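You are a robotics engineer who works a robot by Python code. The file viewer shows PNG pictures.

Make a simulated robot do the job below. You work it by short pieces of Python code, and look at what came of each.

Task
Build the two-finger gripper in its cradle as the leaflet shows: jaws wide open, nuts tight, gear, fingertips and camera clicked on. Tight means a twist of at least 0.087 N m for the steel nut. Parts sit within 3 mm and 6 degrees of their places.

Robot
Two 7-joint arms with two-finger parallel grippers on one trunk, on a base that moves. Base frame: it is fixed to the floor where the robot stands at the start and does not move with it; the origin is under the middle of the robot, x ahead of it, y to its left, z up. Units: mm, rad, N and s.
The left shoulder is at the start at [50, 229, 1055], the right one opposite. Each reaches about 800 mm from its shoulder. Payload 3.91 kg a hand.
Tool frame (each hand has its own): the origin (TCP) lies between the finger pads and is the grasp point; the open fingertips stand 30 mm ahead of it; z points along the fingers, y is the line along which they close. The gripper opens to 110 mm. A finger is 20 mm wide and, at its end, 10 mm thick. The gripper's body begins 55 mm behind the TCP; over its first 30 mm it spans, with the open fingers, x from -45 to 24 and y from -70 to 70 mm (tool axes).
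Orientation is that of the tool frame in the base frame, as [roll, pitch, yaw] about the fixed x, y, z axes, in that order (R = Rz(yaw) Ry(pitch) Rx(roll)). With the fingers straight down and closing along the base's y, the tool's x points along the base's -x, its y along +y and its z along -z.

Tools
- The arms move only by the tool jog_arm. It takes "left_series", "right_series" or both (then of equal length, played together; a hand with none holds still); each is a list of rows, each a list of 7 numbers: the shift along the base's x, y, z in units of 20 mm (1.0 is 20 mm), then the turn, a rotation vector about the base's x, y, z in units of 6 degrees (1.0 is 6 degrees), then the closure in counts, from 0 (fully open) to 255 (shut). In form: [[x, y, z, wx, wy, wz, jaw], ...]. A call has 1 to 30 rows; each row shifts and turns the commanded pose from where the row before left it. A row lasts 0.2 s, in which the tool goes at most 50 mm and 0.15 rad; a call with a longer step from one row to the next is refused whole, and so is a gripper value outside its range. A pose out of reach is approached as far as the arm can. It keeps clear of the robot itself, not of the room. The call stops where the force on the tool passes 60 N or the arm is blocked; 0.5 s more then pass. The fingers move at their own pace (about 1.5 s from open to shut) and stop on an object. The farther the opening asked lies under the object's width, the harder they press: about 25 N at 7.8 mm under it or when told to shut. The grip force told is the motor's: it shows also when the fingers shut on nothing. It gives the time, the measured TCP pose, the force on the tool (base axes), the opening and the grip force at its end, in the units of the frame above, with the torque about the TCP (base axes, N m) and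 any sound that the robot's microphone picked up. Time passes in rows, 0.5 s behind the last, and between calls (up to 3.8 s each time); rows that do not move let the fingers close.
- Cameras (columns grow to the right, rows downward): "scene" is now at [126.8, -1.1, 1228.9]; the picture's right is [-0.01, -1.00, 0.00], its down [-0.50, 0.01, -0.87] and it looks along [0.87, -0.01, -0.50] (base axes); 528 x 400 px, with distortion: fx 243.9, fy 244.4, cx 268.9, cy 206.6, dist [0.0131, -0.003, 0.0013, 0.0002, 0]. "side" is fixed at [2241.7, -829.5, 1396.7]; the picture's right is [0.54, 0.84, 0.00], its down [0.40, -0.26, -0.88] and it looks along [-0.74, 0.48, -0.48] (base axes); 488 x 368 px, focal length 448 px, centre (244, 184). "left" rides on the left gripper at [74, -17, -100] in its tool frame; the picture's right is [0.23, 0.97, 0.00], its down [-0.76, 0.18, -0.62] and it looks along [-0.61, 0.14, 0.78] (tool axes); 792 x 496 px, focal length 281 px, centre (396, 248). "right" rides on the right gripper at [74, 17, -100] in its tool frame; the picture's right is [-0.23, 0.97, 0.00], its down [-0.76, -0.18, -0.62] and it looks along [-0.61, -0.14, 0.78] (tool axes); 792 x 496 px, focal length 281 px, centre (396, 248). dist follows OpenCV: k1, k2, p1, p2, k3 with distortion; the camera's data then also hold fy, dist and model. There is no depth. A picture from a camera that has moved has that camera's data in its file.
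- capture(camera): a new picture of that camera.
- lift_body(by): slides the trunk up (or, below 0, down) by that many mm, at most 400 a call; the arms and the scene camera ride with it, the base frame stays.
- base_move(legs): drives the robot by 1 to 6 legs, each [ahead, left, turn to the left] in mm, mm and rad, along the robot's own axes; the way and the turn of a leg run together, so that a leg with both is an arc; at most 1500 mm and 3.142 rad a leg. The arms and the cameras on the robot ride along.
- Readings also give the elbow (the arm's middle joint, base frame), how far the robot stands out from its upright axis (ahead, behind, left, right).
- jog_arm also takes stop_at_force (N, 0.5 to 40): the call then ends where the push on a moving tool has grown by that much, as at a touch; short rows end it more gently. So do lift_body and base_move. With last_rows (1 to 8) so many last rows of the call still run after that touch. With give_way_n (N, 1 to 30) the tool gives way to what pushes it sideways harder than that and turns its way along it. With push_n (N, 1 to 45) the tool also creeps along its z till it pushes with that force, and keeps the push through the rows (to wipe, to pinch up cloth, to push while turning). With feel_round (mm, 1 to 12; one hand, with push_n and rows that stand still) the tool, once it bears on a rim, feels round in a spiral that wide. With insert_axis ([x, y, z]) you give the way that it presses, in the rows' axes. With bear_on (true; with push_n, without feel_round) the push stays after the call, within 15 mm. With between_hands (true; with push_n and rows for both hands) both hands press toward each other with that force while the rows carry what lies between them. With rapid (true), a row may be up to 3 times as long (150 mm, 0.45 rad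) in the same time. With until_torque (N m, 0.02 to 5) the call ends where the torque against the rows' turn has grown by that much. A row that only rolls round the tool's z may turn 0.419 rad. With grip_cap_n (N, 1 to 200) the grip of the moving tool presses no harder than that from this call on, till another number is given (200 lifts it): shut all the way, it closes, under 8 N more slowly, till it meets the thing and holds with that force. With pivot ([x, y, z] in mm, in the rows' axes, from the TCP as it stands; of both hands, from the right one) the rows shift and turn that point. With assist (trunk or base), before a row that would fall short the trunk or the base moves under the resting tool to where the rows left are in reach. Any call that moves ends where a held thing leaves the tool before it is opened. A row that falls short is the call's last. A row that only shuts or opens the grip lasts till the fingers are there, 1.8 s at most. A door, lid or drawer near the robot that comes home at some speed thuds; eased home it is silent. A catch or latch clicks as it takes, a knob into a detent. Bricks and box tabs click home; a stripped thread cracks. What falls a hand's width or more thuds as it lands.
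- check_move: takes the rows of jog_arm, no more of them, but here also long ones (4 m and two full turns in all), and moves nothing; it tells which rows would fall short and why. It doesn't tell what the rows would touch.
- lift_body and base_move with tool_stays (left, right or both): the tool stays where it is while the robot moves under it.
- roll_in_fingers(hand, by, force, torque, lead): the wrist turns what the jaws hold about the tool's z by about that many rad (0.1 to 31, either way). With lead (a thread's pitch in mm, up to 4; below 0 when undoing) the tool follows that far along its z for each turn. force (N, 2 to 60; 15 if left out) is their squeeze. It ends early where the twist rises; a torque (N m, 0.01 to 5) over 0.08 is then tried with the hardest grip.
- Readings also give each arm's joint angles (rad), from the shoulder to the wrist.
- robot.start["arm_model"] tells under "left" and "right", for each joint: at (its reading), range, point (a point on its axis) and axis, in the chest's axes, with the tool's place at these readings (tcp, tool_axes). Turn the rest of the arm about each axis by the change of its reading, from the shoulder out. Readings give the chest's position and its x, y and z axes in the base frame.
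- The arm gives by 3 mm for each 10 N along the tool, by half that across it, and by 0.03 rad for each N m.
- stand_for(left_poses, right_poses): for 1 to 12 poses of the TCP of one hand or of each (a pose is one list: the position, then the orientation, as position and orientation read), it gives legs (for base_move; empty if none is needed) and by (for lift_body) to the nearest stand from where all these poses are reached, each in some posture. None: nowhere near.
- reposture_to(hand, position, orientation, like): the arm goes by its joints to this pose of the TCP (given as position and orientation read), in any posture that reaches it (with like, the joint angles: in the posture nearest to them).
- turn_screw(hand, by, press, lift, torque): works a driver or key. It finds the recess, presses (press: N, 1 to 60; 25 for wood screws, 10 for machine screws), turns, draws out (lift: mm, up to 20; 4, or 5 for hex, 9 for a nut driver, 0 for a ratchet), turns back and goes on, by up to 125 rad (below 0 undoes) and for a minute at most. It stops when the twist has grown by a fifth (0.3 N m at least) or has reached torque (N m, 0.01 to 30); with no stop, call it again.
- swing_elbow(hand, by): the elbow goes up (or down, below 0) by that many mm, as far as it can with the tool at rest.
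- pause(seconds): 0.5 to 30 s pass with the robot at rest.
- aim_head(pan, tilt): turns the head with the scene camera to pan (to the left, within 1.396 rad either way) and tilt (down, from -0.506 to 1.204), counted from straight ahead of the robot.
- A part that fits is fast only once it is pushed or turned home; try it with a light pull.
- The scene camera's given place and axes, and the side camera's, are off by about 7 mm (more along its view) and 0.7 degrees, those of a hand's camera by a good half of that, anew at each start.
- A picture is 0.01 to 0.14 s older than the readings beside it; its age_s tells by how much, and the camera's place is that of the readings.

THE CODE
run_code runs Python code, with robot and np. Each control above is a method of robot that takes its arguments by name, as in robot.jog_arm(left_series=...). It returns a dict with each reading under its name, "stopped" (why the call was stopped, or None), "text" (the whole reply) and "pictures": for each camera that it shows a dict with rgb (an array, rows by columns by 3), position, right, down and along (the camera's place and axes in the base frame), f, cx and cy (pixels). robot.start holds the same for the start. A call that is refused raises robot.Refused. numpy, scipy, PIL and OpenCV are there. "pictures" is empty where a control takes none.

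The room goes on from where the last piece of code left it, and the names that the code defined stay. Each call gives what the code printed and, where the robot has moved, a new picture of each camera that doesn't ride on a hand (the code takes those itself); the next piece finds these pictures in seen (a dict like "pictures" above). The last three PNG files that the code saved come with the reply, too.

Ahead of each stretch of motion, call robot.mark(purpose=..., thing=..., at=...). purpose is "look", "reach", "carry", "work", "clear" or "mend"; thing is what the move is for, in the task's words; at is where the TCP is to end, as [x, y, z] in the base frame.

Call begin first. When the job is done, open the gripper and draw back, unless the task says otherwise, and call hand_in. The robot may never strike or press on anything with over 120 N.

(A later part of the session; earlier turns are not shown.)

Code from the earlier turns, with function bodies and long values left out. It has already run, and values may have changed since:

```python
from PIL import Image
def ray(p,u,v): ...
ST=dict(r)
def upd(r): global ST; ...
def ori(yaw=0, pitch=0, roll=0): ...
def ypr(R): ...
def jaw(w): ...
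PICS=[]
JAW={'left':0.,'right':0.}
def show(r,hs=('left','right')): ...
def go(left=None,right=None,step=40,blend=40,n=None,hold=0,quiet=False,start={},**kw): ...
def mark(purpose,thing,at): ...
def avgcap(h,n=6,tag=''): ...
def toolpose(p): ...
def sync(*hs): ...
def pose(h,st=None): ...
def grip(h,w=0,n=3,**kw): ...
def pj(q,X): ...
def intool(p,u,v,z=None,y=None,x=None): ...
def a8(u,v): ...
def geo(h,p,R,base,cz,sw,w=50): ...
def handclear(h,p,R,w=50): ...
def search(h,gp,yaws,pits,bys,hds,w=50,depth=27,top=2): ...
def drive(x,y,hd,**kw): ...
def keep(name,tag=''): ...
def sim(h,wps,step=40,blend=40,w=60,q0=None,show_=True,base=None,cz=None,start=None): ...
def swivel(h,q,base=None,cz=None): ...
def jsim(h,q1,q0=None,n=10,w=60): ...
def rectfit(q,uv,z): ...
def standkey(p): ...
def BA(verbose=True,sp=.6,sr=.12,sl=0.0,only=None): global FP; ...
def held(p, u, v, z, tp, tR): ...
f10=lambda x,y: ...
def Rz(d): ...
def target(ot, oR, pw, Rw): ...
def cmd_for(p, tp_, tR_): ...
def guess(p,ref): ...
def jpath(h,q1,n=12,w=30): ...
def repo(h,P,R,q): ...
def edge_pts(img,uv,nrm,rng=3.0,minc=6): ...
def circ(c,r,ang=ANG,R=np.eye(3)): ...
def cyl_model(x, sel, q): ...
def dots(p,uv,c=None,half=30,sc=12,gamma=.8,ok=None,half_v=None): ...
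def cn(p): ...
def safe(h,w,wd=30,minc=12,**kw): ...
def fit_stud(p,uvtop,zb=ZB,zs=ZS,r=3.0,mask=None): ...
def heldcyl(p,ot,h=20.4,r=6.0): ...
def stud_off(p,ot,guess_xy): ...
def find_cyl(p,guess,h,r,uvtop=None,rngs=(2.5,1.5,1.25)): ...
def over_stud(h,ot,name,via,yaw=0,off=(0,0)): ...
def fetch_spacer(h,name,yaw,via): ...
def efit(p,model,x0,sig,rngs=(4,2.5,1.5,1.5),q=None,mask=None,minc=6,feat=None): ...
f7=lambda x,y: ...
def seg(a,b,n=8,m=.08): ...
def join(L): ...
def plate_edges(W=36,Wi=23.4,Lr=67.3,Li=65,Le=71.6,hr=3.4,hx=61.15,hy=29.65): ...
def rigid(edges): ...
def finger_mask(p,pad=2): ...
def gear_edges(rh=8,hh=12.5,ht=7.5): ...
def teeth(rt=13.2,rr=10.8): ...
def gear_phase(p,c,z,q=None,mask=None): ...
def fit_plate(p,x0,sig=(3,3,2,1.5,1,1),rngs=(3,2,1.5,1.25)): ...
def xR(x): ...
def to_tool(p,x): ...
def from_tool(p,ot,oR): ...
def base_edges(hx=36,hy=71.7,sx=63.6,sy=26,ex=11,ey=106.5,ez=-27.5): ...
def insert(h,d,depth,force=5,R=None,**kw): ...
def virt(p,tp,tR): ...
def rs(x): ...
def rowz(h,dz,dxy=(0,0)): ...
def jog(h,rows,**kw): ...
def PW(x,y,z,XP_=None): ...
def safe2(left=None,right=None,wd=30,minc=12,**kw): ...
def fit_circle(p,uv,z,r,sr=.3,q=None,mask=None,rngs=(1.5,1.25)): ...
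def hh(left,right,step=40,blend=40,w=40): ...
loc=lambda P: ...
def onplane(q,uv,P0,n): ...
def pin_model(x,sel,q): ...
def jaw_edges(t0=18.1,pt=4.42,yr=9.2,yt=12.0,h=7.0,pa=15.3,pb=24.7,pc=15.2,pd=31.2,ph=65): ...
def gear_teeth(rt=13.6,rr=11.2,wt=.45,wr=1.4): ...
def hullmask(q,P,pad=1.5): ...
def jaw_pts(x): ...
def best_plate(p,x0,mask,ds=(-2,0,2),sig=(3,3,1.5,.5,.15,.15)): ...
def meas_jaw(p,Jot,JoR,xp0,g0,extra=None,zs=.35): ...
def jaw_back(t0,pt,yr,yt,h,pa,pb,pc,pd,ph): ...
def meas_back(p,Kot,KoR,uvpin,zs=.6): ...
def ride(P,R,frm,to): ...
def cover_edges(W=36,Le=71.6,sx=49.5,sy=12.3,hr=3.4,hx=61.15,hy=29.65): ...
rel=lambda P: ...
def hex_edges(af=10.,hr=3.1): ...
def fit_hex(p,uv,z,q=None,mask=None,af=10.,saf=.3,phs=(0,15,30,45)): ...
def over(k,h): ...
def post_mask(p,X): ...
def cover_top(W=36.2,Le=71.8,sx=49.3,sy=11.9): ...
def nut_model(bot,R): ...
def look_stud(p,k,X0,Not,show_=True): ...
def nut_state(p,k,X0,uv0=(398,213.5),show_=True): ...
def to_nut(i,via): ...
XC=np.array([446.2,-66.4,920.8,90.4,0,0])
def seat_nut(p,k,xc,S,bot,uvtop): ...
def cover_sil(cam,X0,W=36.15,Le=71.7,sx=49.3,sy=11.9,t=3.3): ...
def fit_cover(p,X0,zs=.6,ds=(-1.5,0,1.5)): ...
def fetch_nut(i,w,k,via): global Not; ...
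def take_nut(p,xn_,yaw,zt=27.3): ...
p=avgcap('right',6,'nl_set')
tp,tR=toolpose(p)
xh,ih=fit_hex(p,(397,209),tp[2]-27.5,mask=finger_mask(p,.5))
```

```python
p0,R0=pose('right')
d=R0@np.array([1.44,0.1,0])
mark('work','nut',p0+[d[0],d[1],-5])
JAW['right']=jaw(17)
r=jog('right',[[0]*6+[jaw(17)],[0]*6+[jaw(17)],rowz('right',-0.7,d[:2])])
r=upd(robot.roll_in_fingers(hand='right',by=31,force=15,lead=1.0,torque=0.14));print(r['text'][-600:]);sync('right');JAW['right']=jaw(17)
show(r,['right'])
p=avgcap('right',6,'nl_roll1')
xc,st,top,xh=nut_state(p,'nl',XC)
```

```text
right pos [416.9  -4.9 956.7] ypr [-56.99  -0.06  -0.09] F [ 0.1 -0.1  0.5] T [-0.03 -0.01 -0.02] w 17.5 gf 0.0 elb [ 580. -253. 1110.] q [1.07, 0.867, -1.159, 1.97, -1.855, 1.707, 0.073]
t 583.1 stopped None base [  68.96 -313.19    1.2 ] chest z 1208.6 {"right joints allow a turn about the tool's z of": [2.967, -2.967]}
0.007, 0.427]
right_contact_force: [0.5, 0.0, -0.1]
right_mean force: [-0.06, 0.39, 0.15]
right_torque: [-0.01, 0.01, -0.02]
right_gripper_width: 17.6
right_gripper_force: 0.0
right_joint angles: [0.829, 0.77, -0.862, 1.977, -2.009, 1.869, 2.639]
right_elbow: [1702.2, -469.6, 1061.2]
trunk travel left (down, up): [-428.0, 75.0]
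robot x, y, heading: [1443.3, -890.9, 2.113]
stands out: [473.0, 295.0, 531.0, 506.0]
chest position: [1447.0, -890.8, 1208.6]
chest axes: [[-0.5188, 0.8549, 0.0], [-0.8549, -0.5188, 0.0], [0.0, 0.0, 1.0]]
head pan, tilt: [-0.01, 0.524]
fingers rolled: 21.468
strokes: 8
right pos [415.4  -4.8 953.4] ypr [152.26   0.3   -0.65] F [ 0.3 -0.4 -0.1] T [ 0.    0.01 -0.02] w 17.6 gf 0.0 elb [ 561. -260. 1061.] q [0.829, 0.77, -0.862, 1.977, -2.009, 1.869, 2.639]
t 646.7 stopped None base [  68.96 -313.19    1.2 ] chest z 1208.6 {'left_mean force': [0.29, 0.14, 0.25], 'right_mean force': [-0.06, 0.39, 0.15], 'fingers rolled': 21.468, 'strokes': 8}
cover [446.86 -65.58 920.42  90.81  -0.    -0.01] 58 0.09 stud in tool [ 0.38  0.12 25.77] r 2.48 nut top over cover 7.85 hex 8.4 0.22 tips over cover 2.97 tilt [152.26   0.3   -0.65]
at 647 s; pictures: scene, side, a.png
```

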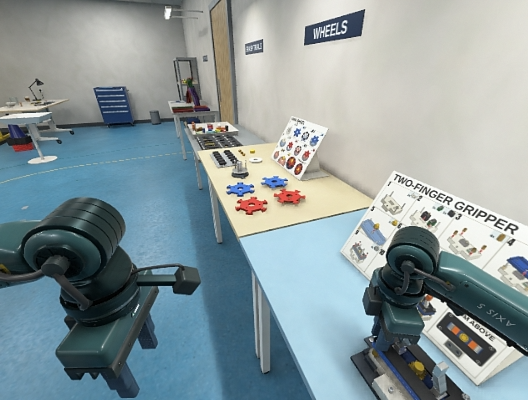

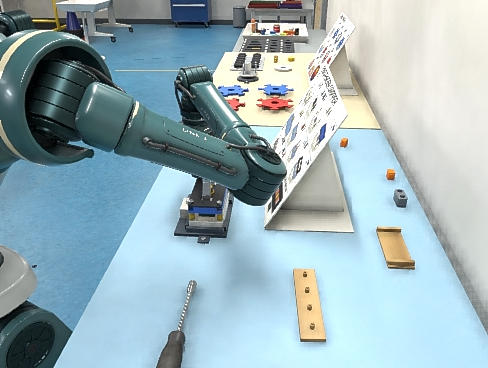

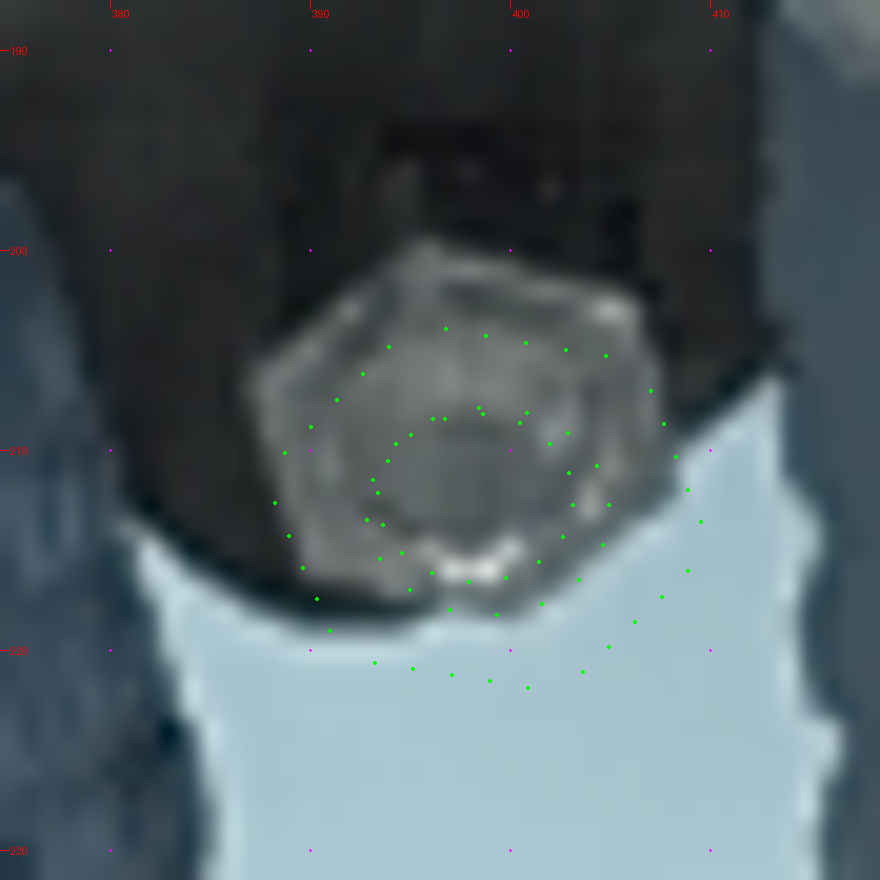

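```python
r=upd(robot.roll_in_fingers(hand='right',by=16,force=15,lead=1.0,torque=0.14));print(r['stopped'],{k:r.get(k) for k in ['fingers rolled','strokes']});sync('right');JAW['right']=jaw(17)
show(r,['right'])
p=avgcap('right',6,'nl_roll2')
xc,st,top,xh=nut_state(p,'nl',XC,uv0=(398,211.5))
```

```text
None {'fingers rolled': 16.005, 'strokes': 7}
right pos [414.2  -5.6 954.1] ypr [-44.58  -0.64   0.64] F [-0.1 -0.2 -0.5] T [0.01 0.01 0.01] w 16.9 gf 0.1 elb [ 580. -257. 1104.] q [1.033, 0.864, -1.127, 1.977, -1.887, 1.705, -0.147]
t 708.0 stopped None base [  68.96 -313.19    1.2 ] chest z 1208.6 {'left_mean force': [0.07, -0.09, -0.01], 'right_mean force': [0.09, -0.06, 0.18], 'fingers rolled': 16.005, 'strokes': 7}
cover [444.87 -66.62 920.88  90.32  -0.01  -0.01] 16 0.09 stud in tool [ 1.27 -0.06 26.02] r 1.98 nut top over cover 8.56 hex 18.4 0.2 tips over cover 3.2 tilt [-44.58  -0.64   0.64]
at 708 s; pictures: scene, side, a.png
```

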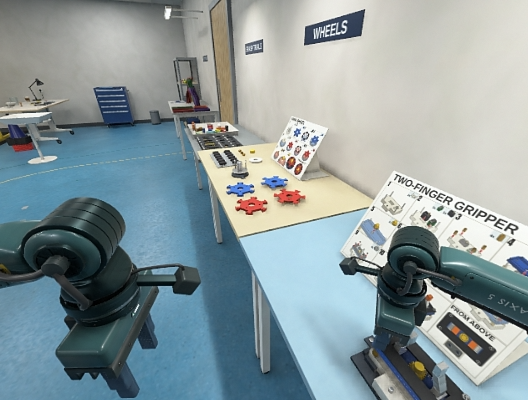

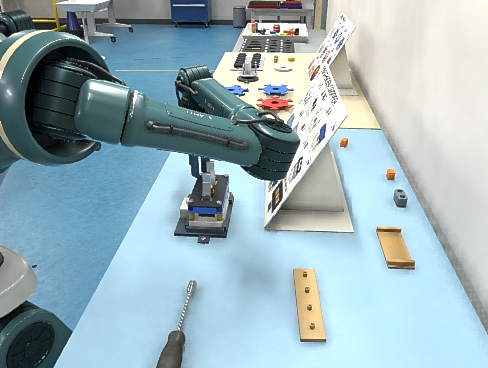

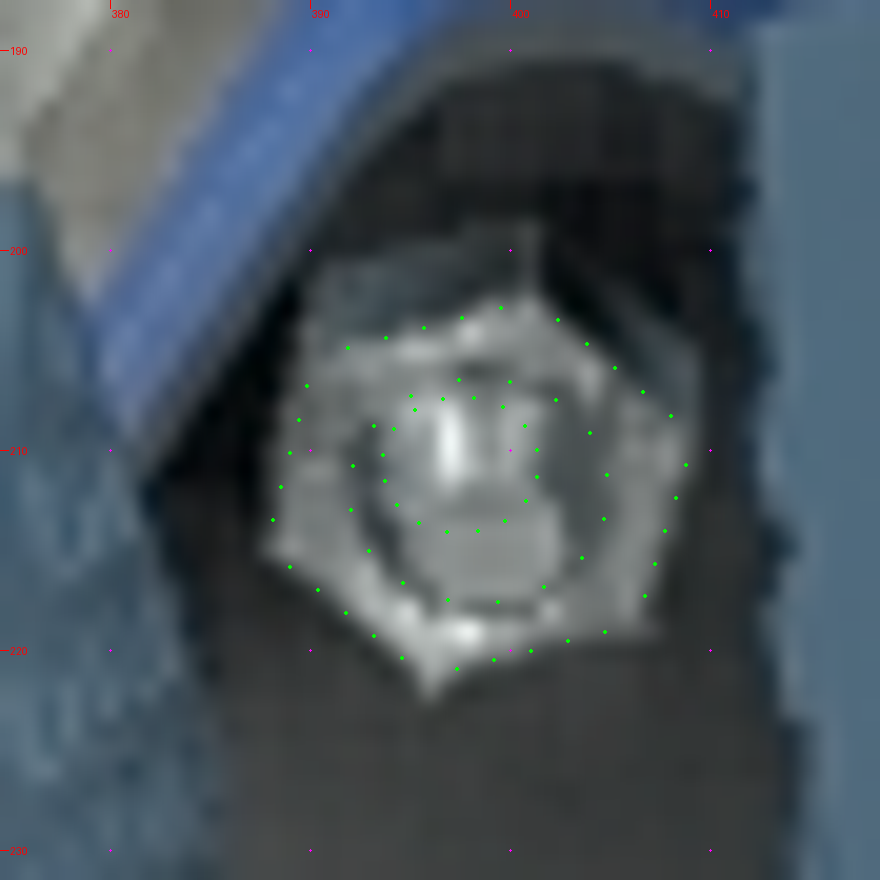

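```python
print(r['text'])
tp,tR=toolpose(p)
st,rs,m=fit_circle(p,(398.5,215.2),xc[2]+7.2,2.1);print(st,rs,m,(tR.T@(st-tp)).round(2))
q_=cn(p);o,d=ray(q_,*pj(q_,xh[:3])[0]);t=((st[:2]-o[:2])@d[:2])/(d[:2]@d[:2]);top=o+d*t
print('nut top',top,top[2]-xc[2],(tR.T@(top-tp)).round(2))
print([ (k) for k in list(PICS)[-25:]])
Image.fromarray(p['rgb']).resize((1584,992)).save('full.png')
```

```text
0.84, -0.01],
       [ 0.84,  0.54, -0.  ],
       [ 0.  , -0.01, -1.  ]]), 'w': 9.5, 'q': [1.098, 0.871, -1.14, 1.974, -1.819, 1.735, 0.077], 'base': array([  68.96, -313.19,    1.2 ]), 'id': 122}, {'position': array([ 390.1 ,   66.08, 1063.2 ]), 'right': array([ 0.94,  0.34, -0.  ]), 'down': array([ 0.27, -0.73,  0.63]), 'along': array([ 0.21, -0.59, -0.78]), 'f': 280.8, 'cx': 396.0, 'cy': 248.0, 'age_s': 0.066, 'rgb': array([[[ 64, 109, 133],
        [ 67, 113, 137],
        [ 70, 116, 140],
        ...,
        [188, 198, 187],
        [188, 197, 186],
        [188, 198, 186]],

       [[ 63, 109, 132],
        [ 66, 112, 134],
        [ 67, 113, 136],
        ...,
        [187, 197, 186],
        [187, 198, 186],
        [188, 198, 186]],

       [[ 63, 110, 133],
        [ 65, 112, 134],
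        [ 66, 112, 136],
        ...,
        [186, 196, 185],
        [188, 198, 186],
        [186, 196, 185]],

       ...,

       [[ 68,  88, 110],
        [ 68,  88, 109],
        [ 68,  88, 109],
        ...,
        [ 56,  76,  75],
        [ 56,  76,  75],
        [ 56,  76,  75]],

       [[ 78,  88,  90],
        [ 80,  89,  91],
        [ 79,  88,  90],
        ...,
        [ 56,  76,  75],
        [ 56,  76,  76],
        [ 56,  76,  75]],

       [[ 94,  89,  64],
        [116, 111,  82],
        [112, 106,  77],
        ...,
        [ 56,  76,  76],
        [ 56,  76,  75],
        [ 56,  76,  76]]], shape=(496, 792, 3), dtype=uint8), 'tag': 'nut over nl 2', 'cam': 'right', 'tp': array([416.11,  -4.55, 962.8 ]), 'tR': array([[-0.54,  0.84, -0.  ],
       [ 0.84,  0.54, -0.  ],
       [ 0.  , -0.  , -1.  ]]), 'w': 9.5, 'q': [1.079, 0.869, -1.154, 1.974, -1.845, 1.716, 0.075], 'base': array([  68.96, -313.19,    1.2 ]), 'id': 123}, {'position': array([ 391.15,   64.88, 1056.9 ]), 'right': array([ 0.94,  0.34, -0.  ]), 'down': array([ 0.27, -0.74,  0.62]), 'along': array([ 0.21, -0.59, -0.78]), 'f': 280.8, 'cx': 396.0, 'cy': 248.0, 'age_s': 0.072, 'rgb': array([[[ 68, 114, 139],
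        [ 72, 119, 144],
        [ 72, 120, 144],
        ...,
        [191, 202, 191],
        [193, 204, 192],
        [194, 204, 192]],

       [[ 64, 110, 136],
        [ 69, 115, 140],
        [ 70, 118, 142],
        ...,
        [191, 201, 190],
        [191, 201, 190],
        [190, 199, 188]],

       [[ 64, 110, 135],
        [ 68, 115, 140],
        [ 70, 116, 140],
        ...,
        [191, 201, 190],
        [192, 202, 190],
        [192, 201, 189]],

       ...,

       [[ 68,  92, 119],
        [ 68,  93, 120],
        [ 68,  92, 119],
        ...,
        [ 58,  80,  78],
        [ 58,  80,  78],
        [ 58,  79,  78]],

       [[ 68,  92, 119],
        [ 69,  92, 120],
        [ 68,  92, 120],
        ...,
        [ 58,  80,  78],
        [ 58,  79,  78],
        [ 58,  79,  78]],

       [[ 68,  92, 120],
        [ 68,  93, 120],
        [ 68,  92, 120],
        ...,
        [ 58,  79,  78],
        [ 59,  80,  78],
        [ 58,  80,  78]]], shape=(496, 792, 3), dtype=uint8), 'tag': 'nut on nl', 'cam': 'right', 'tp': array([417.74,  -5.19, 956.2 ]), 'tR': array([[-0.54,  0.84, -0.  ],
       [ 0.84,  0.54, -0.  ],
       [ 0.  , -0.  , -1.  ]]), 'w': 9.5, 'q': [1.07, 0.871, -1.159, 1.97, -1.855, 1.705, 0.072], 'base': array([  68.96, -313.19,    1.2 ]), 'id': 124}, {'position': array([ 391.15,   64.88, 1056.9 ]), 'right': array([ 0.94,  0.34, -0.  ]), 'down': array([ 0.27, -0.74,  0.62]), 'along': array([ 0.21, -0.59, -0.78]), 'f': 280.8, 'cx': 396.0, 'cy': 248.0, 'age_s': 0.072, 'rgb': array([[[ 64, 109, 132],
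        [ 68, 113, 136],
        [ 69, 114, 137],
        ...,
        [182, 192, 181],
        [183, 194, 182],
        [184, 194, 182]],

       [[ 61, 106, 128],
        [ 65, 110, 132],
        [ 66, 111, 134],
        ...,
        [182, 191, 180],
        [181, 192, 180],
        [180, 190, 178]],

       [[ 60, 106, 128],
        [ 64, 109, 132],
        [ 65, 110, 133],
        ...,
        [182, 191, 180],
        [182, 192, 180],
        [181, 192, 180]],

       ...,

       [[ 64,  86, 112],
        [ 65,  88, 113],
        [ 64,  87, 113],
        ...,
        [ 54,  75,  73],
        [ 55,  75,  74],
        [ 55,  75,  74]],

       [[ 64,  88, 113],
        [ 65,  88, 113],
        [ 65,  88, 114],
        ...,
        [ 54,  75,  74],
        [ 55,  75,  74],
        [ 54,  75,  73]],

       [[ 64,  88, 114],
        [ 64,  87, 113],
        [ 65,  88, 113],
        ...,
        [ 54,  75,  73],
        [ 54,  75,  73],
        [ 55,  76,  74]]], shape=(496, 792, 3), dtype=uint8), 'tag': 'nl_set', 'cam': 'right', 'tp': array([417.74,  -5.19, 956.2 ]), 'tR': array([[-0.54,  0.84, -0.  ],
       [ 0.84,  0.54, -0.  ],
       [ 0.  , -0.  , -1.  ]]), 'w': 9.5, 'q': [1.07, 0.871, -1.159, 1.97, -1.855, 1.705, 0.072], 'base': array([  68.96, -313.19,    1.2 ]), 'id': 125}, {'position': array([ 472.77,  -55.81, 1053.2 ]), 'right': array([-0.66, -0.76, -0.01]), 'down': array([-0.59,  0.5 ,  0.63]), 'along': array([-0.47,  0.42, -0.78]), 'f': 280.8, 'cx': 396.0, 'cy': 248.0, 'age_s': 0.089, 'rgb': array([[[ 43,  64, 107],
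        [ 44,  64, 108],
        [ 44,  64, 108],
        ...,
        [184, 228, 241],
        [183, 228, 241],
        [183, 228, 241]],

       [[ 43,  63, 107],
        [ 44,  64, 108],
        [ 44,  64, 108],
        ...,
        [183, 228, 240],
        [183, 228, 240],
        [184, 228, 241]],

       [[ 44,  64, 107],
        [ 44,  64, 108],
        [ 44,  64, 108],
        ...,
        [183, 228, 240],
        [183, 228, 240],
        [182, 227, 239]],

       ...,

       [[149, 150, 140],
        [149, 150, 141],
        [150, 151, 144],
        ...,
        [ 53,  74,  72],
        [ 54,  75,  73],
        [ 54,  75,  74]],

       [[168, 171, 164],
        [160, 163, 156],
        [157, 160, 154],
        ...,
        [ 53,  75,  72],
        [ 54,  75,  73],
        [ 54,  74,  74]],

       [[238, 244, 240],
        [238, 244, 240],
        [238, 242, 240],
        ...,
        [ 54,  74,  72],
        [ 54,  75,  73],
        [ 54,  75,  74]]], shape=(496, 792, 3), dtype=uint8), 'tag': 'nl_roll1', 'cam': 'right', 'tp': array([416.45,  -3.03, 953.3 ]), 'tR': array([[ 0.88, -0.47, -0.  ],
       [-0.47, -0.88,  0.01],
       [-0.01, -0.01, -1.  ]]), 'w': 17.6, 'q': [0.829, 0.77, -0.862, 1.977, -2.009, 1.869, 2.639], 'base': array([  68.96, -313.19,    1.2 ]), 'id': 126}, {'position': array([ 373.68,   57.07, 1055.5 ]), 'right': array([0.85, 0.53, 0.01]), 'down': array([ 0.42, -0.67,  0.61]), 'along': array([ 0.33, -0.52, -0.79]), 'f': 280.8, 'cx': 396.0, 'cy': 248.0, 'age_s': 0.093, 'rgb': array([[[ 38,  73,  79],
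        [ 37,  72,  79],
        [ 38,  72,  79],
        ...,
        [175, 221, 236],
        [173, 220, 235],
        [170, 216, 232]],

       [[ 37,  71,  77],
        [ 36,  70,  76],
        [ 36,  70,  77],
        ...,
        [177, 224, 238],
        [178, 224, 240],
        [178, 224, 239]],

       [[ 36,  69,  74],
        [ 36,  69,  75],
        [ 37,  70,  76],
        ...,
        [177, 224, 239],
        [178, 224, 240],
        [176, 223, 238]],

       ...,

       [[ 42,  65,  86],
        [ 41,  65,  85],
        [ 40,  64,  84],
        ...,
        [ 51,  74,  74],
        [ 51,  75,  76],
        [ 52,  75,  76]],

       [[ 41,  65,  85],
        [ 41,  65,  85],
        [ 41,  64,  84],
        ...,
        [ 51,  74,  75],
        [ 52,  75,  76],
        [ 51,  75,  75]],

       [[ 41,  66,  86],
        [ 41,  65,  85],
        [ 41,  64,  84],
        ...,
        [ 50,  74,  75],
        [ 51,  75,  76],
        [ 51,  75,  76]]], shape=(496, 792, 3), dtype=uint8), 'tag': 'nl_roll2', 'cam': 'right', 'tp': array([414.86,  -5.39, 954.7 ]), 'tR': array([[-0.71,  0.7 , -0.  ],
       [ 0.7 ,  0.71,  0.02],
       [ 0.01,  0.01, -1.  ]]), 'w': 16.9, 'q': [1.033, 0.864, -1.127, 1.977, -1.887, 1.705, -0.147], 'base': array([  68.96, -313.19,    1.2 ]), 'id': 127}]
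at 708 s; pictures: full.png
```

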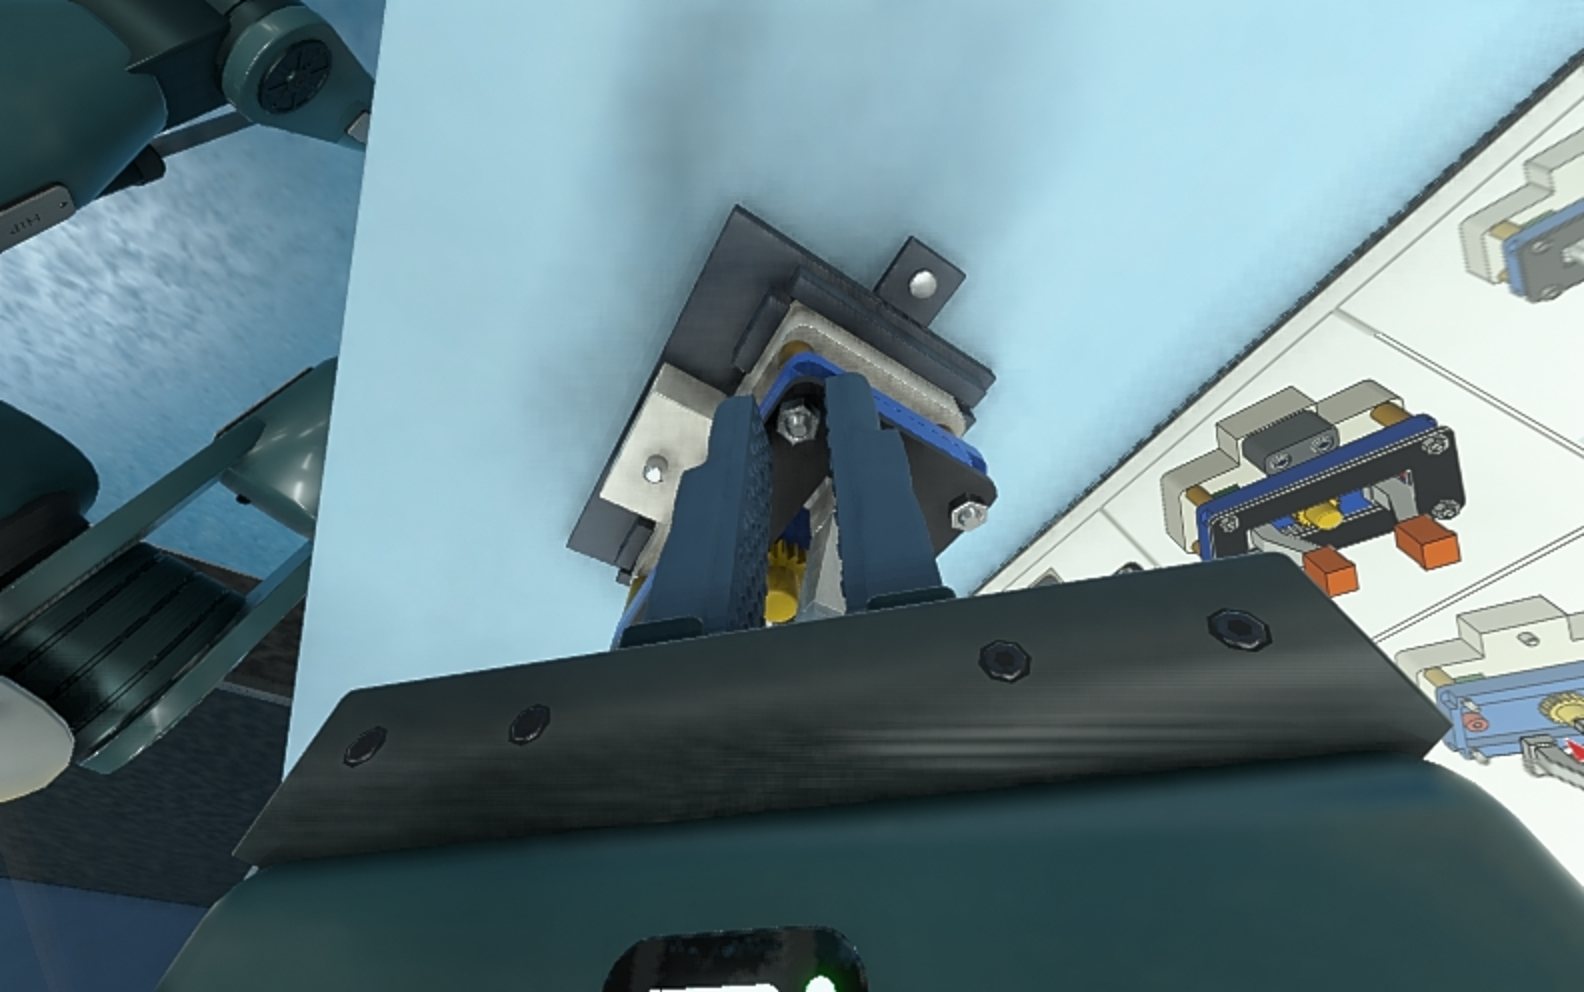

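```python
print(r['text'][-1100:])
print(st,rs,(tR.T@(st-tp)).round(2))
print('nut top',top,top[2]-xc[2],(tR.T@(top-tp)).round(2))
for P_ in PICS[-28:]: print(P_['id'],P_['tag'],P_['tp'].round(1),round(ypr(P_['tR'])[0]),P_['w'])
```

```text
time: 708.0
left_position: [1130.6, -712.9, 1050.9]
left_orientation: [3.141, -0.005, 0.558]
left_contact_force: [-0.3, -0.6, -0.3]
left_mean force: [0.07, -0.09, -0.01]
left_torque: [-0.03, 0.01, 0.0]
left_gripper_width: 49.7
left_gripper_force: 0.1
left_joint angles: [1.445, 0.934, -1.3, 2.346, -1.506, 1.738, -0.15]
left_elbow: [921.9, -921.2, 1189.1]
right_position: [1411.2, -429.0, 954.7]
right_orientation: [3.131, -0.013, -3.007]
right_contact_force: [0.1, -0.2, -0.5]
right_mean force: [0.09, -0.06, 0.18]
right_torque: [0.0, 0.01, 0.01]
right_gripper_width: 16.9
right_gripper_force: 0.1
right_joint angles: [1.033, 0.864, -1.127, 1.977, -1.887, 1.705, -0.147]
right_elbow: [1711.4, -452.3, 1104.4]
trunk travel left (down, up): [-428.0, 75.0]
robot x, y, heading: [1443.3, -890.9, 2.113]
stands out: [483.0, 295.0, 531.0, 522.0]
chest position: [1447.0, -890.8, 1208.6]
chest axes: [[-0.5188, 0.8549, 0.0], [-0.8549, -0.5188, 0.0], [0.0, 0.0, 1.0]]
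head pan, tilt: [-0.01, 0.524]
fingers rolled: 16.005
strokes: 7
[414.92  -6.28 928.08] 2.1779957957764413 [-1.26 -0.23 25.99]
nut top [415.    -6.23 925.15] 4.265064078055161 [-1.32 -0.17 28.93]
100 nut over nr 2 [ 419.4 -126.3  959.7] -57 9.5
101 nut on nr [ 418.3 -127.7  953.3] -57 9.5
102 nut rolled [ 419.  -126.   952.5] -55 16.8
103 nut tight nr [ 417.8 -127.5  951.5] 164 17.3
104 nut2a [ 656.2 -306.5  903.2] -57 19.5
105 nut held [ 654.3 -306.4  897. ] -57 9.3
106 nut over fl [476.2  -2.7 971. ] -57 9.3
107 nut over fl 2 [473.9  -2.3 961.8] -57 9.3
108 nut on fl [473.6  -2.1 958.9] -57 9.3
109 nut on fl [473.2  -2.1 957.9] -57 9.3
110 nut on fl [473.8  -1.5 956.8] -57 9.3
111 nut tight fl [475.3  -2.8 954.4] 142 16.6
112 nut tight fl [474.8  -4.3 953.3] -167 17.0
113 nut3a [ 657.3 -346.8  904.8] -57 20.2
114 nut held [ 658.7 -348.4  895.6] -57 9.5
115 nut over fr [ 477.  -131.8  970.7] -57 9.5
116 nut over fr 2 [ 477.2 -123.8  958. ] -57 9.5
117 nut on fr [ 477.3 -125.2  954. ] -57 9.5
118 nut rolled fr [ 478.3 -125.2  950.2] -132 16.8
119 nut tight fr [ 478.9 -126.   951. ] 170 17.3
120 nut4a [ 658.9 -390.4  901.5] -57 19.6
121 nut held [ 661.9 -390.5  899.7] -57 9.5
122 nut over nl [417.9  -4.1 971.6] -57 9.5
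123 nut over nl 2 [416.1  -4.6 962.8] -57 9.5
124 nut on nl [417.7  -5.2 956.2] -57 9.5
125 nl_set [417.7  -5.2 956.2] -57 9.5
126 nl_roll1 [416.4  -3.  953.3] 152 17.6
127 nl_roll2 [414.9  -5.4 954.7] -45 16.9
at 708 s; pictures: none, as the robot has not moved
```

```python
p0,R0=pose('right')
d=st-tp; 
tgt=np.array([p0[0]+d[0],p0[1]+d[1],p0[2]-2.0])
mark('work','nut',tgt)
r=go(right=[(tgt,ori(-11.6),17)],n=5)
p=avgcap('right',6,'nl_roll3')
xc,st,top,xh=nut_state(p,'nl',XC,uv0=(398,214))
```

```text
right pos [415.3  -4.2 950.5] ypr [-11.43  -0.29  -0.03] F [-0.3 -0.1 -0.1] T [ 0.04 -0.01  0.04] w 16.9 gf 0.0 elb [ 582. -258. 1113.] q [1.068, 0.871, -1.175, 1.967, -1.861, 1.686, -0.726]
t 709.5 stopped None base [  68.96 -313.19    1.2 ] chest z 1208.6 {"right joints allow a turn about the tool's z of": [3.84, -2.269]}
cover [446.59 -66.58 920.71  90.69  -0.02  -0.01] 45 0.09 stud in tool [ 1.11  0.61 22.82] r 2.04 nut top over cover 7.06 hex 17.4 0.14 tips over cover 0.02 tilt [-11.3   -0.28   0.06]
at 709 s; pictures: scene, side, a.png
```

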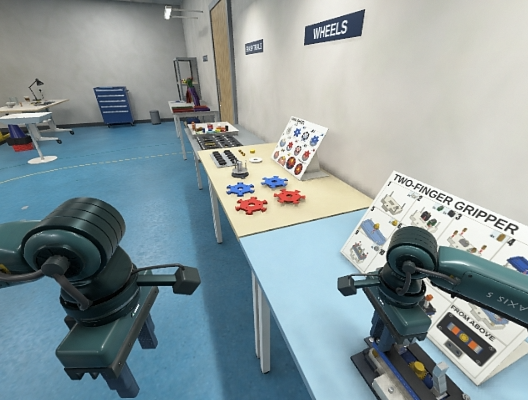

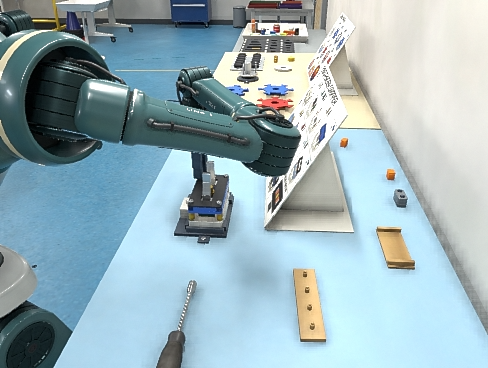

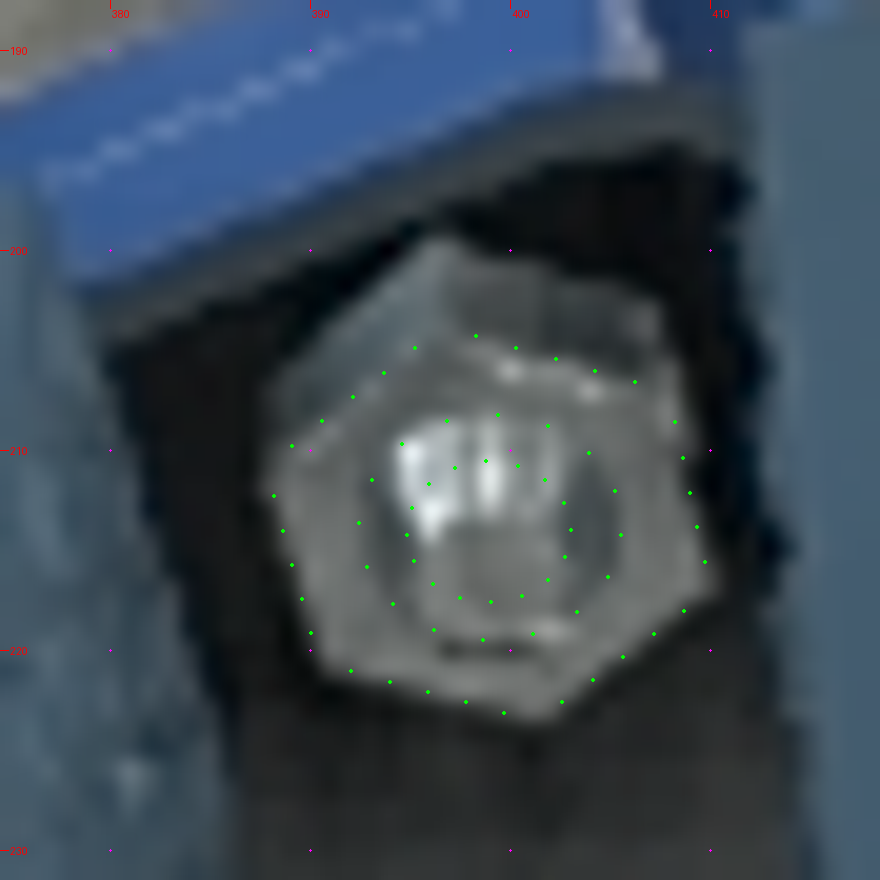

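```python
r=jog('right',[rowz('right',1.2)])
r=upd(robot.roll_in_fingers(hand='right',by=7,force=15,lead=1.0,torque=0.14));print(r['stopped'],{k:r.get(k) for k in ['fingers rolled','strokes']});sync('right');JAW['right']=jaw(17)
show(r,['right'])
p=avgcap('right',6,'nl_roll4')
xc,st,top,xh=nut_state(p,'nl',XC,uv0=(398,215.5))
```

```text
right pos [416.3  -5.3 952.8] ypr [-11.37  -0.34   0.21] F [ 0.3  0.6 -0.7] T [-0.03 -0.01 -0.01] w 16.9 gf 0.1 elb [ 582. -258. 1113.] q [1.07, 0.871, -1.173, 1.967, -1.861, 1.688, -0.723]
t 709.9 stopped None base [  68.96 -313.19    1.2 ] chest z 1208.6 {"right joints allow a turn about the tool's z of": [3.84, -2.269]}
None {'fingers rolled': 6.999, 'strokes': 4}
right pos [415.5  -6.  953.3] ypr [-52.56  -0.11  -0.34] F [0.2 0.1 0.3] T [0.01 0.01 0.03] w 16.4 gf 0.0 elb [ 579. -252. 1103.] q [1.023, 0.855, -1.112, 1.963, -1.88, 1.724, -0.017]
t 738.1 stopped None base [  68.96 -313.19    1.2 ] chest z 1208.6 {'left_mean force': [-0.1, 0.27, 0.11], 'right_mean force': [0.19, 0.15, 0.07], 'fingers rolled': 6.999, 'strokes': 4}
cover [445.81 -66.88 920.55  90.37  -0.     0.01] 23 0.11 stud in tool [-1.41 -0.25 25.51] r 2.7 nut top over cover 6.85 hex 18.3 0.22 tips over cover 2.71 tilt [-52.56  -0.11  -0.34]
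at 738 s; pictures: scene, side, a.png
```

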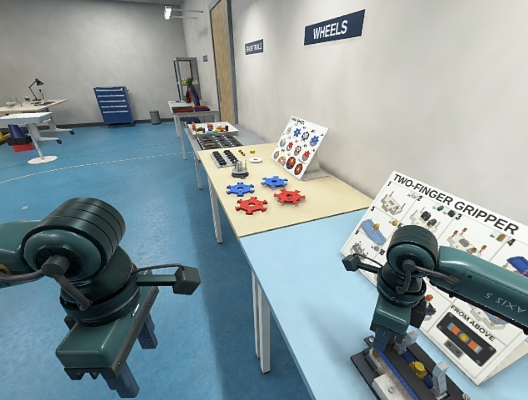

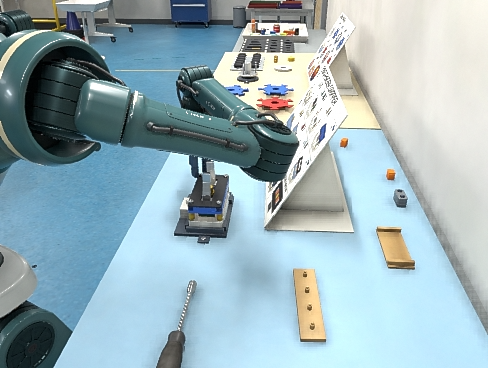

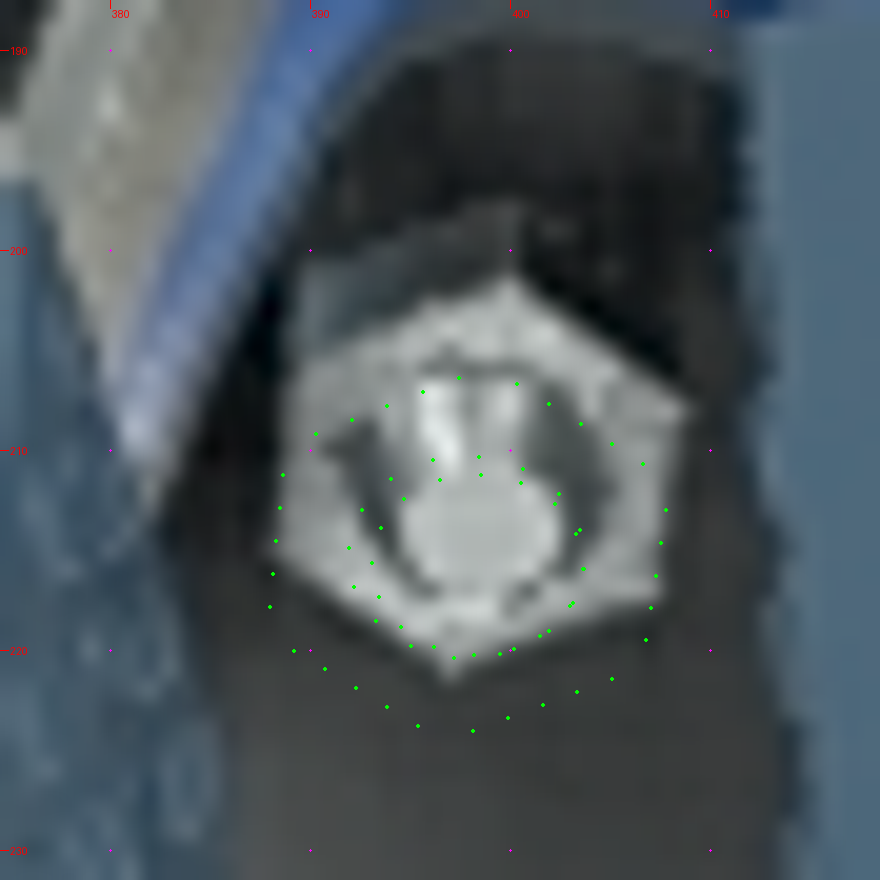

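```python
p0,R0=pose('right');tp,tR=toolpose(p)
st,rs,m=fit_circle(p,(398.5,214),xc[2]+7.2,2.1);print(st,rs,(tR.T@(st-tp)).round(2))
d=st-tp
tgt=np.array([p0[0]+d[0],p0[1]+d[1],p0[2]-1.9])
mark('mend','nut',tgt)
r=go(right=[(tgt,ori(-71.6),17)],n=3)
p=avgcap('right',6,'nl_roll5')
xc,st,top,xh=nut_state(p,'nl',XC,uv0=(398,213))
```

```text
[415.63  -6.23 927.75] 1.9715919258998509 [-0.25  0.11 25.51]
right pos [417.1  -4.2 950.6] ypr [-71.54  -0.    -0.21] F [-0.1  0.8  0.6] T [ 0.01 -0.02 -0.01] w 16.4 gf 0.1 elb [ 575. -256. 1095.] q [0.997, 0.848, -1.084, 1.963, -1.895, 1.735, 0.305]
t 739.1 stopped None base [  68.96 -313.19    1.2 ] chest z 1208.6 {"right joints allow a turn about the tool's z of": [2.793, -3.316]}
cover [445.74 -66.25 920.81  90.31   0.     0.  ] 28 0.15 stud in tool [ 1.3   0.82 23.41] r 2.56 nut top over cover 7.24 hex 17.3 0.12 tips over cover 0.61 tilt [-71.53  -0.21  -0.29]
at 739 s; pictures: scene, side, a.png
```

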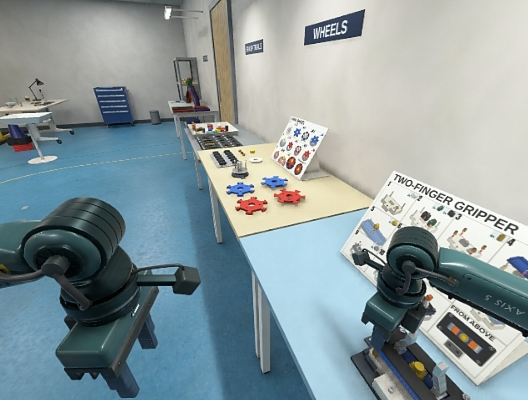

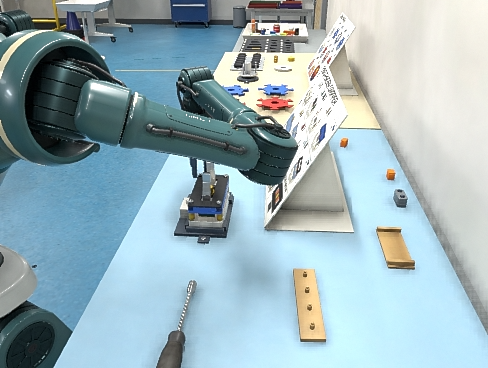

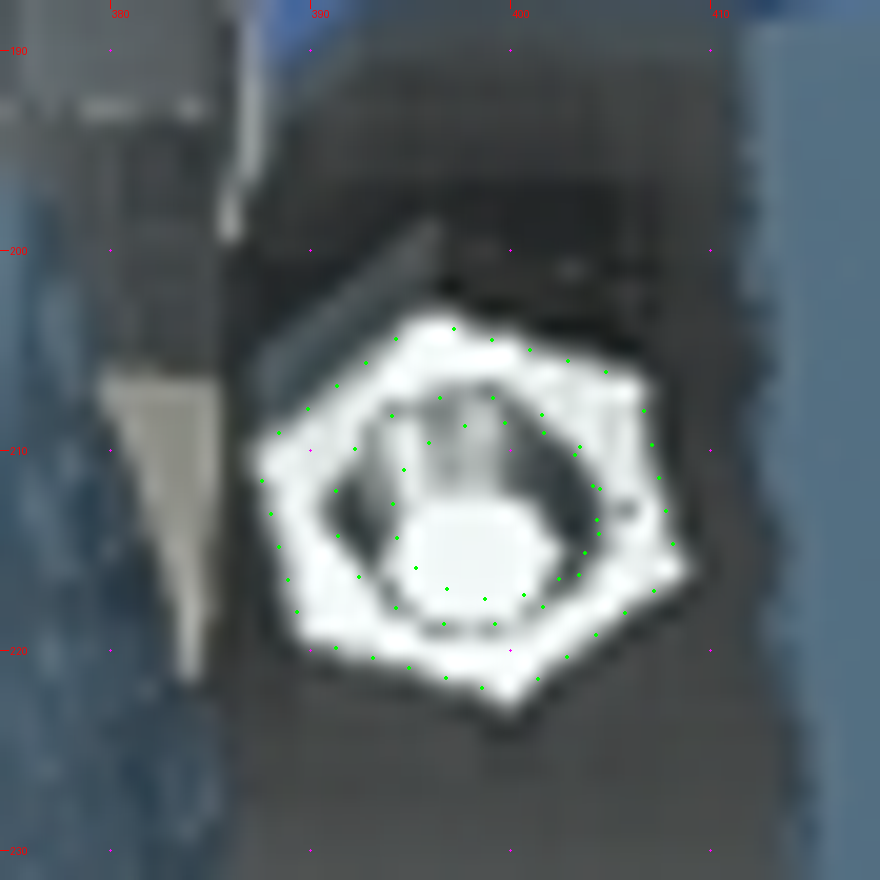

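```python
mark('work','nut',pose('right')[0])
r=upd(robot.roll_in_fingers(hand='right',by=2.5,force=20,lead=1.0,torque=0.14));print(r['stopped'],{k:r.get(k) for k in ['fingers rolled','strokes']});sync('right');JAW['right']=jaw(17)
show(r,['right'])
p=avgcap('right',6,'nl_roll6')
xc,st,top,xh=nut_state(p,'nl',XC,uv0=(398,213))
```

```text
None {'fingers rolled': 2.496, 'strokes': 4}
right pos [417.1  -5.4 951.7] ypr [-100.19    0.01   -0.31] F [ 0.2  0.  -0.6] T [ 0.04 -0.02  0.04] w 16.5 gf 0.1 elb [ 574. -257. 1090.] q [0.962, 0.836, -1.04, 1.963, -1.915, 1.759, 0.798]
t 758.6 stopped None base [  68.96 -313.19    1.2 ] chest z 1208.6 {'left_mean force': [0.08, -0.25, 0.23], 'right_mean force': [-0.32, 0.03, -0.12], 'fingers rolled': 2.496, 'strokes': 4}
cover [447.1  -65.95 920.97  90.46   0.    -0.01] 46 0.09 stud in tool [ 0.24  0.06 23.54] r 1.95 nut top over cover 5.1 hex 14.7 0.15 tips over cover 0.74 tilt [-100.19    0.01   -0.31]
at 759 s; pictures: scene, side, a.png
```

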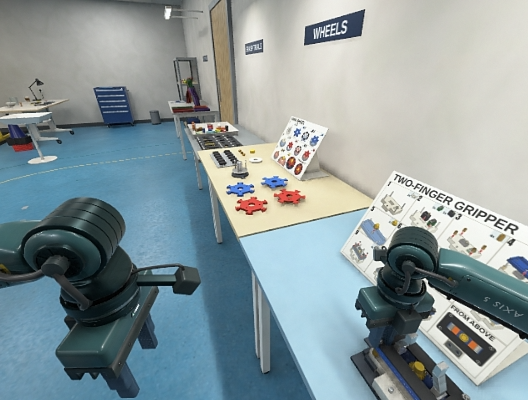

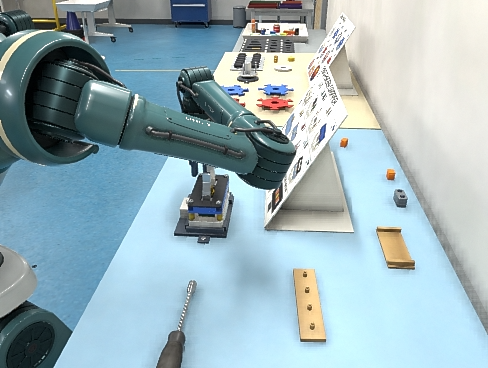

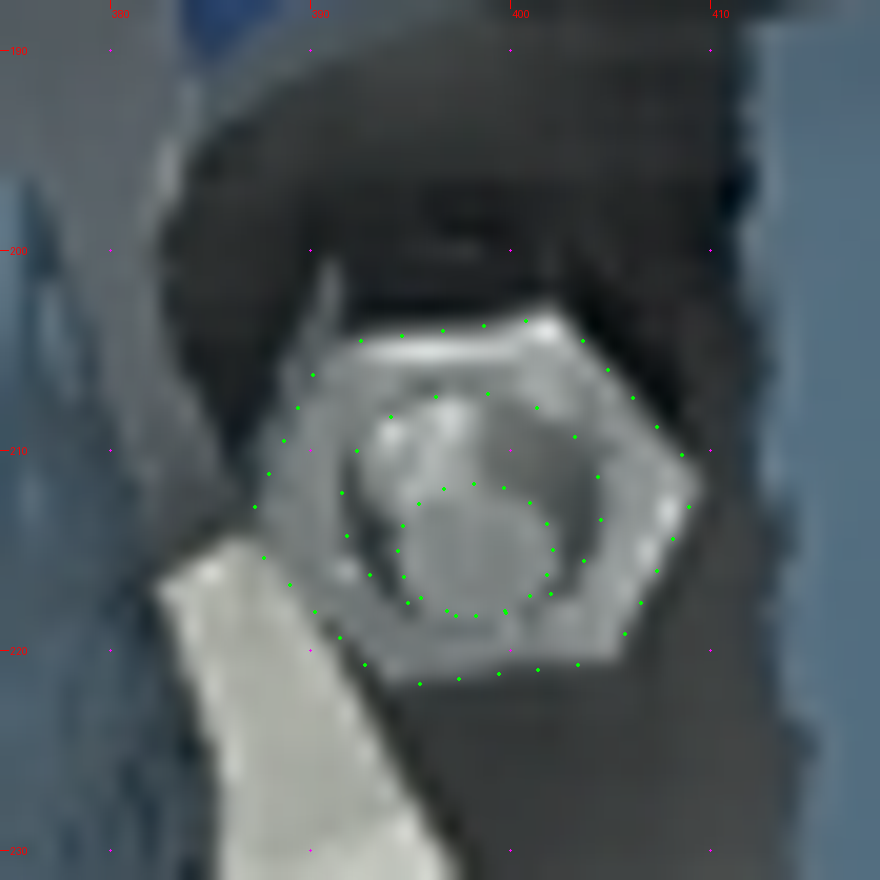

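```python
def torq(h,n=5):
    T=[];F=[]
    for i in range(n):
        r=upd(robot.pause(seconds=0.5));T.append(r[h+'_torque']);F.append(r[h+'_mean force'])
    T=np.array(T);F=np.array(F);print('T',T.mean(0).round(3),'Tz',T[:,2],'F',F.mean(0).round(2),'w',r[h+'_gripper_width'],r[h+'_gripper_force'],'yaw',ypr(pose(h)[1]).round(2),pose(h)[0].round(1));return T.mean(0)
p0,R0=pose('right')
r=go(right=[(p0,ori(-75.3),16.5)],n=3)
r=grip('right',0,n=3,grip_cap_n=200)
torq('right',3)
r=jog('right',[[0,0,0,0,0,-1.5/6,255]]*12,until_torque=0.13)
print(r['stopped'])
torq('right',4)
p=avgcap('right',6,'nl_tw')
xc,st,top,xh=nut_state(p,'nl',XC,uv0=(398,213))
```

```text
right pos [418.   -5.6 950.9] ypr [-75.21   0.11  -0.32] F [ 0.5  0.2 -0.2] T [-0.01  0.    0.  ] w 16.5 gf 0.0 elb [ 576. -258. 1097.] q [0.993, 0.848, -1.08, 1.963, -1.897, 1.74, 0.368]
t 759.6 stopped None base [  68.96 -313.19    1.2 ] chest z 1208.6 {"right joints allow a turn about the tool's z of": [2.618, -3.316]}
right pos [417.8  -5.5 950.8] ypr [-75.21   0.11  -0.32] F [-0.6  1.2 -0.4] T [ 0.   -0.05  0.04] w 9.2 gf 25.3 elb [ 576. -258. 1097.] q [0.993, 0.848, -1.08, 1.963, -1.897, 1.74, 0.368]
t 760.8 stopped None base [  68.96 -313.19    1.2 ] chest z 1208.6 {'left_mean force': [0.28, -0.16, -0.03], 'right_mean force': [-0.1, -0.11, 0.18], "right joints allow a turn about the tool's z of": [2.618, -3.316]}
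T [-0.01  0.02  0.05] Tz [0.04 0.07 0.03] F [-0.33  0.08  0.21] w 9.2 25.0 yaw [-75.21   0.11  -0.32] [417.8  -5.4 950.8]
right pos [417.8  -5.6 950.8] ypr [-78.59   0.17  -0.26] F [ 1.  -1.1  0.2] T [0.04 0.02 0.09] w 9.3 gf 25.3 elb [ 576. -258. 1095.] q [0.988, 0.846, -1.075, 1.963, -1.899, 1.744, 0.429]
t 763.7 stopped stopped in row 3 (right hand): the torque grew by the amount asked; the commanded pose is now the measured one base [  68.96 -313.19    1.2 ] chest z 1208.6 {"right joints allow a turn about the tool's z of": [2.618, -3.491], 'stopped in row 3 (right hand)': 'the torque grew by the amount asked; the commanded pose is now the measured one'}
stopped in row 3 (right hand): the torque grew by the amount asked; the commanded pose is now the measured one
T [ 0.02 -0.05  0.07] Tz [0.06 0.07 0.05 0.09] F [ 0.23 -0.07 -0.08] w 9.3 25.1 yaw [-78.47   0.17  -0.26] [417.8  -5.6 950.8]
cover [445.36 -65.6  920.88  90.22   0.    -0.01] 29 0.17 stud in tool [ 2.12  0.21 22.1 ] r 1.94 nut top over cover 5.15 hex 18.1 0.17 tips over cover -0.7 tilt [-78.66   0.07  -0.27]
at 766 s; pictures: scene, side, a.png
```

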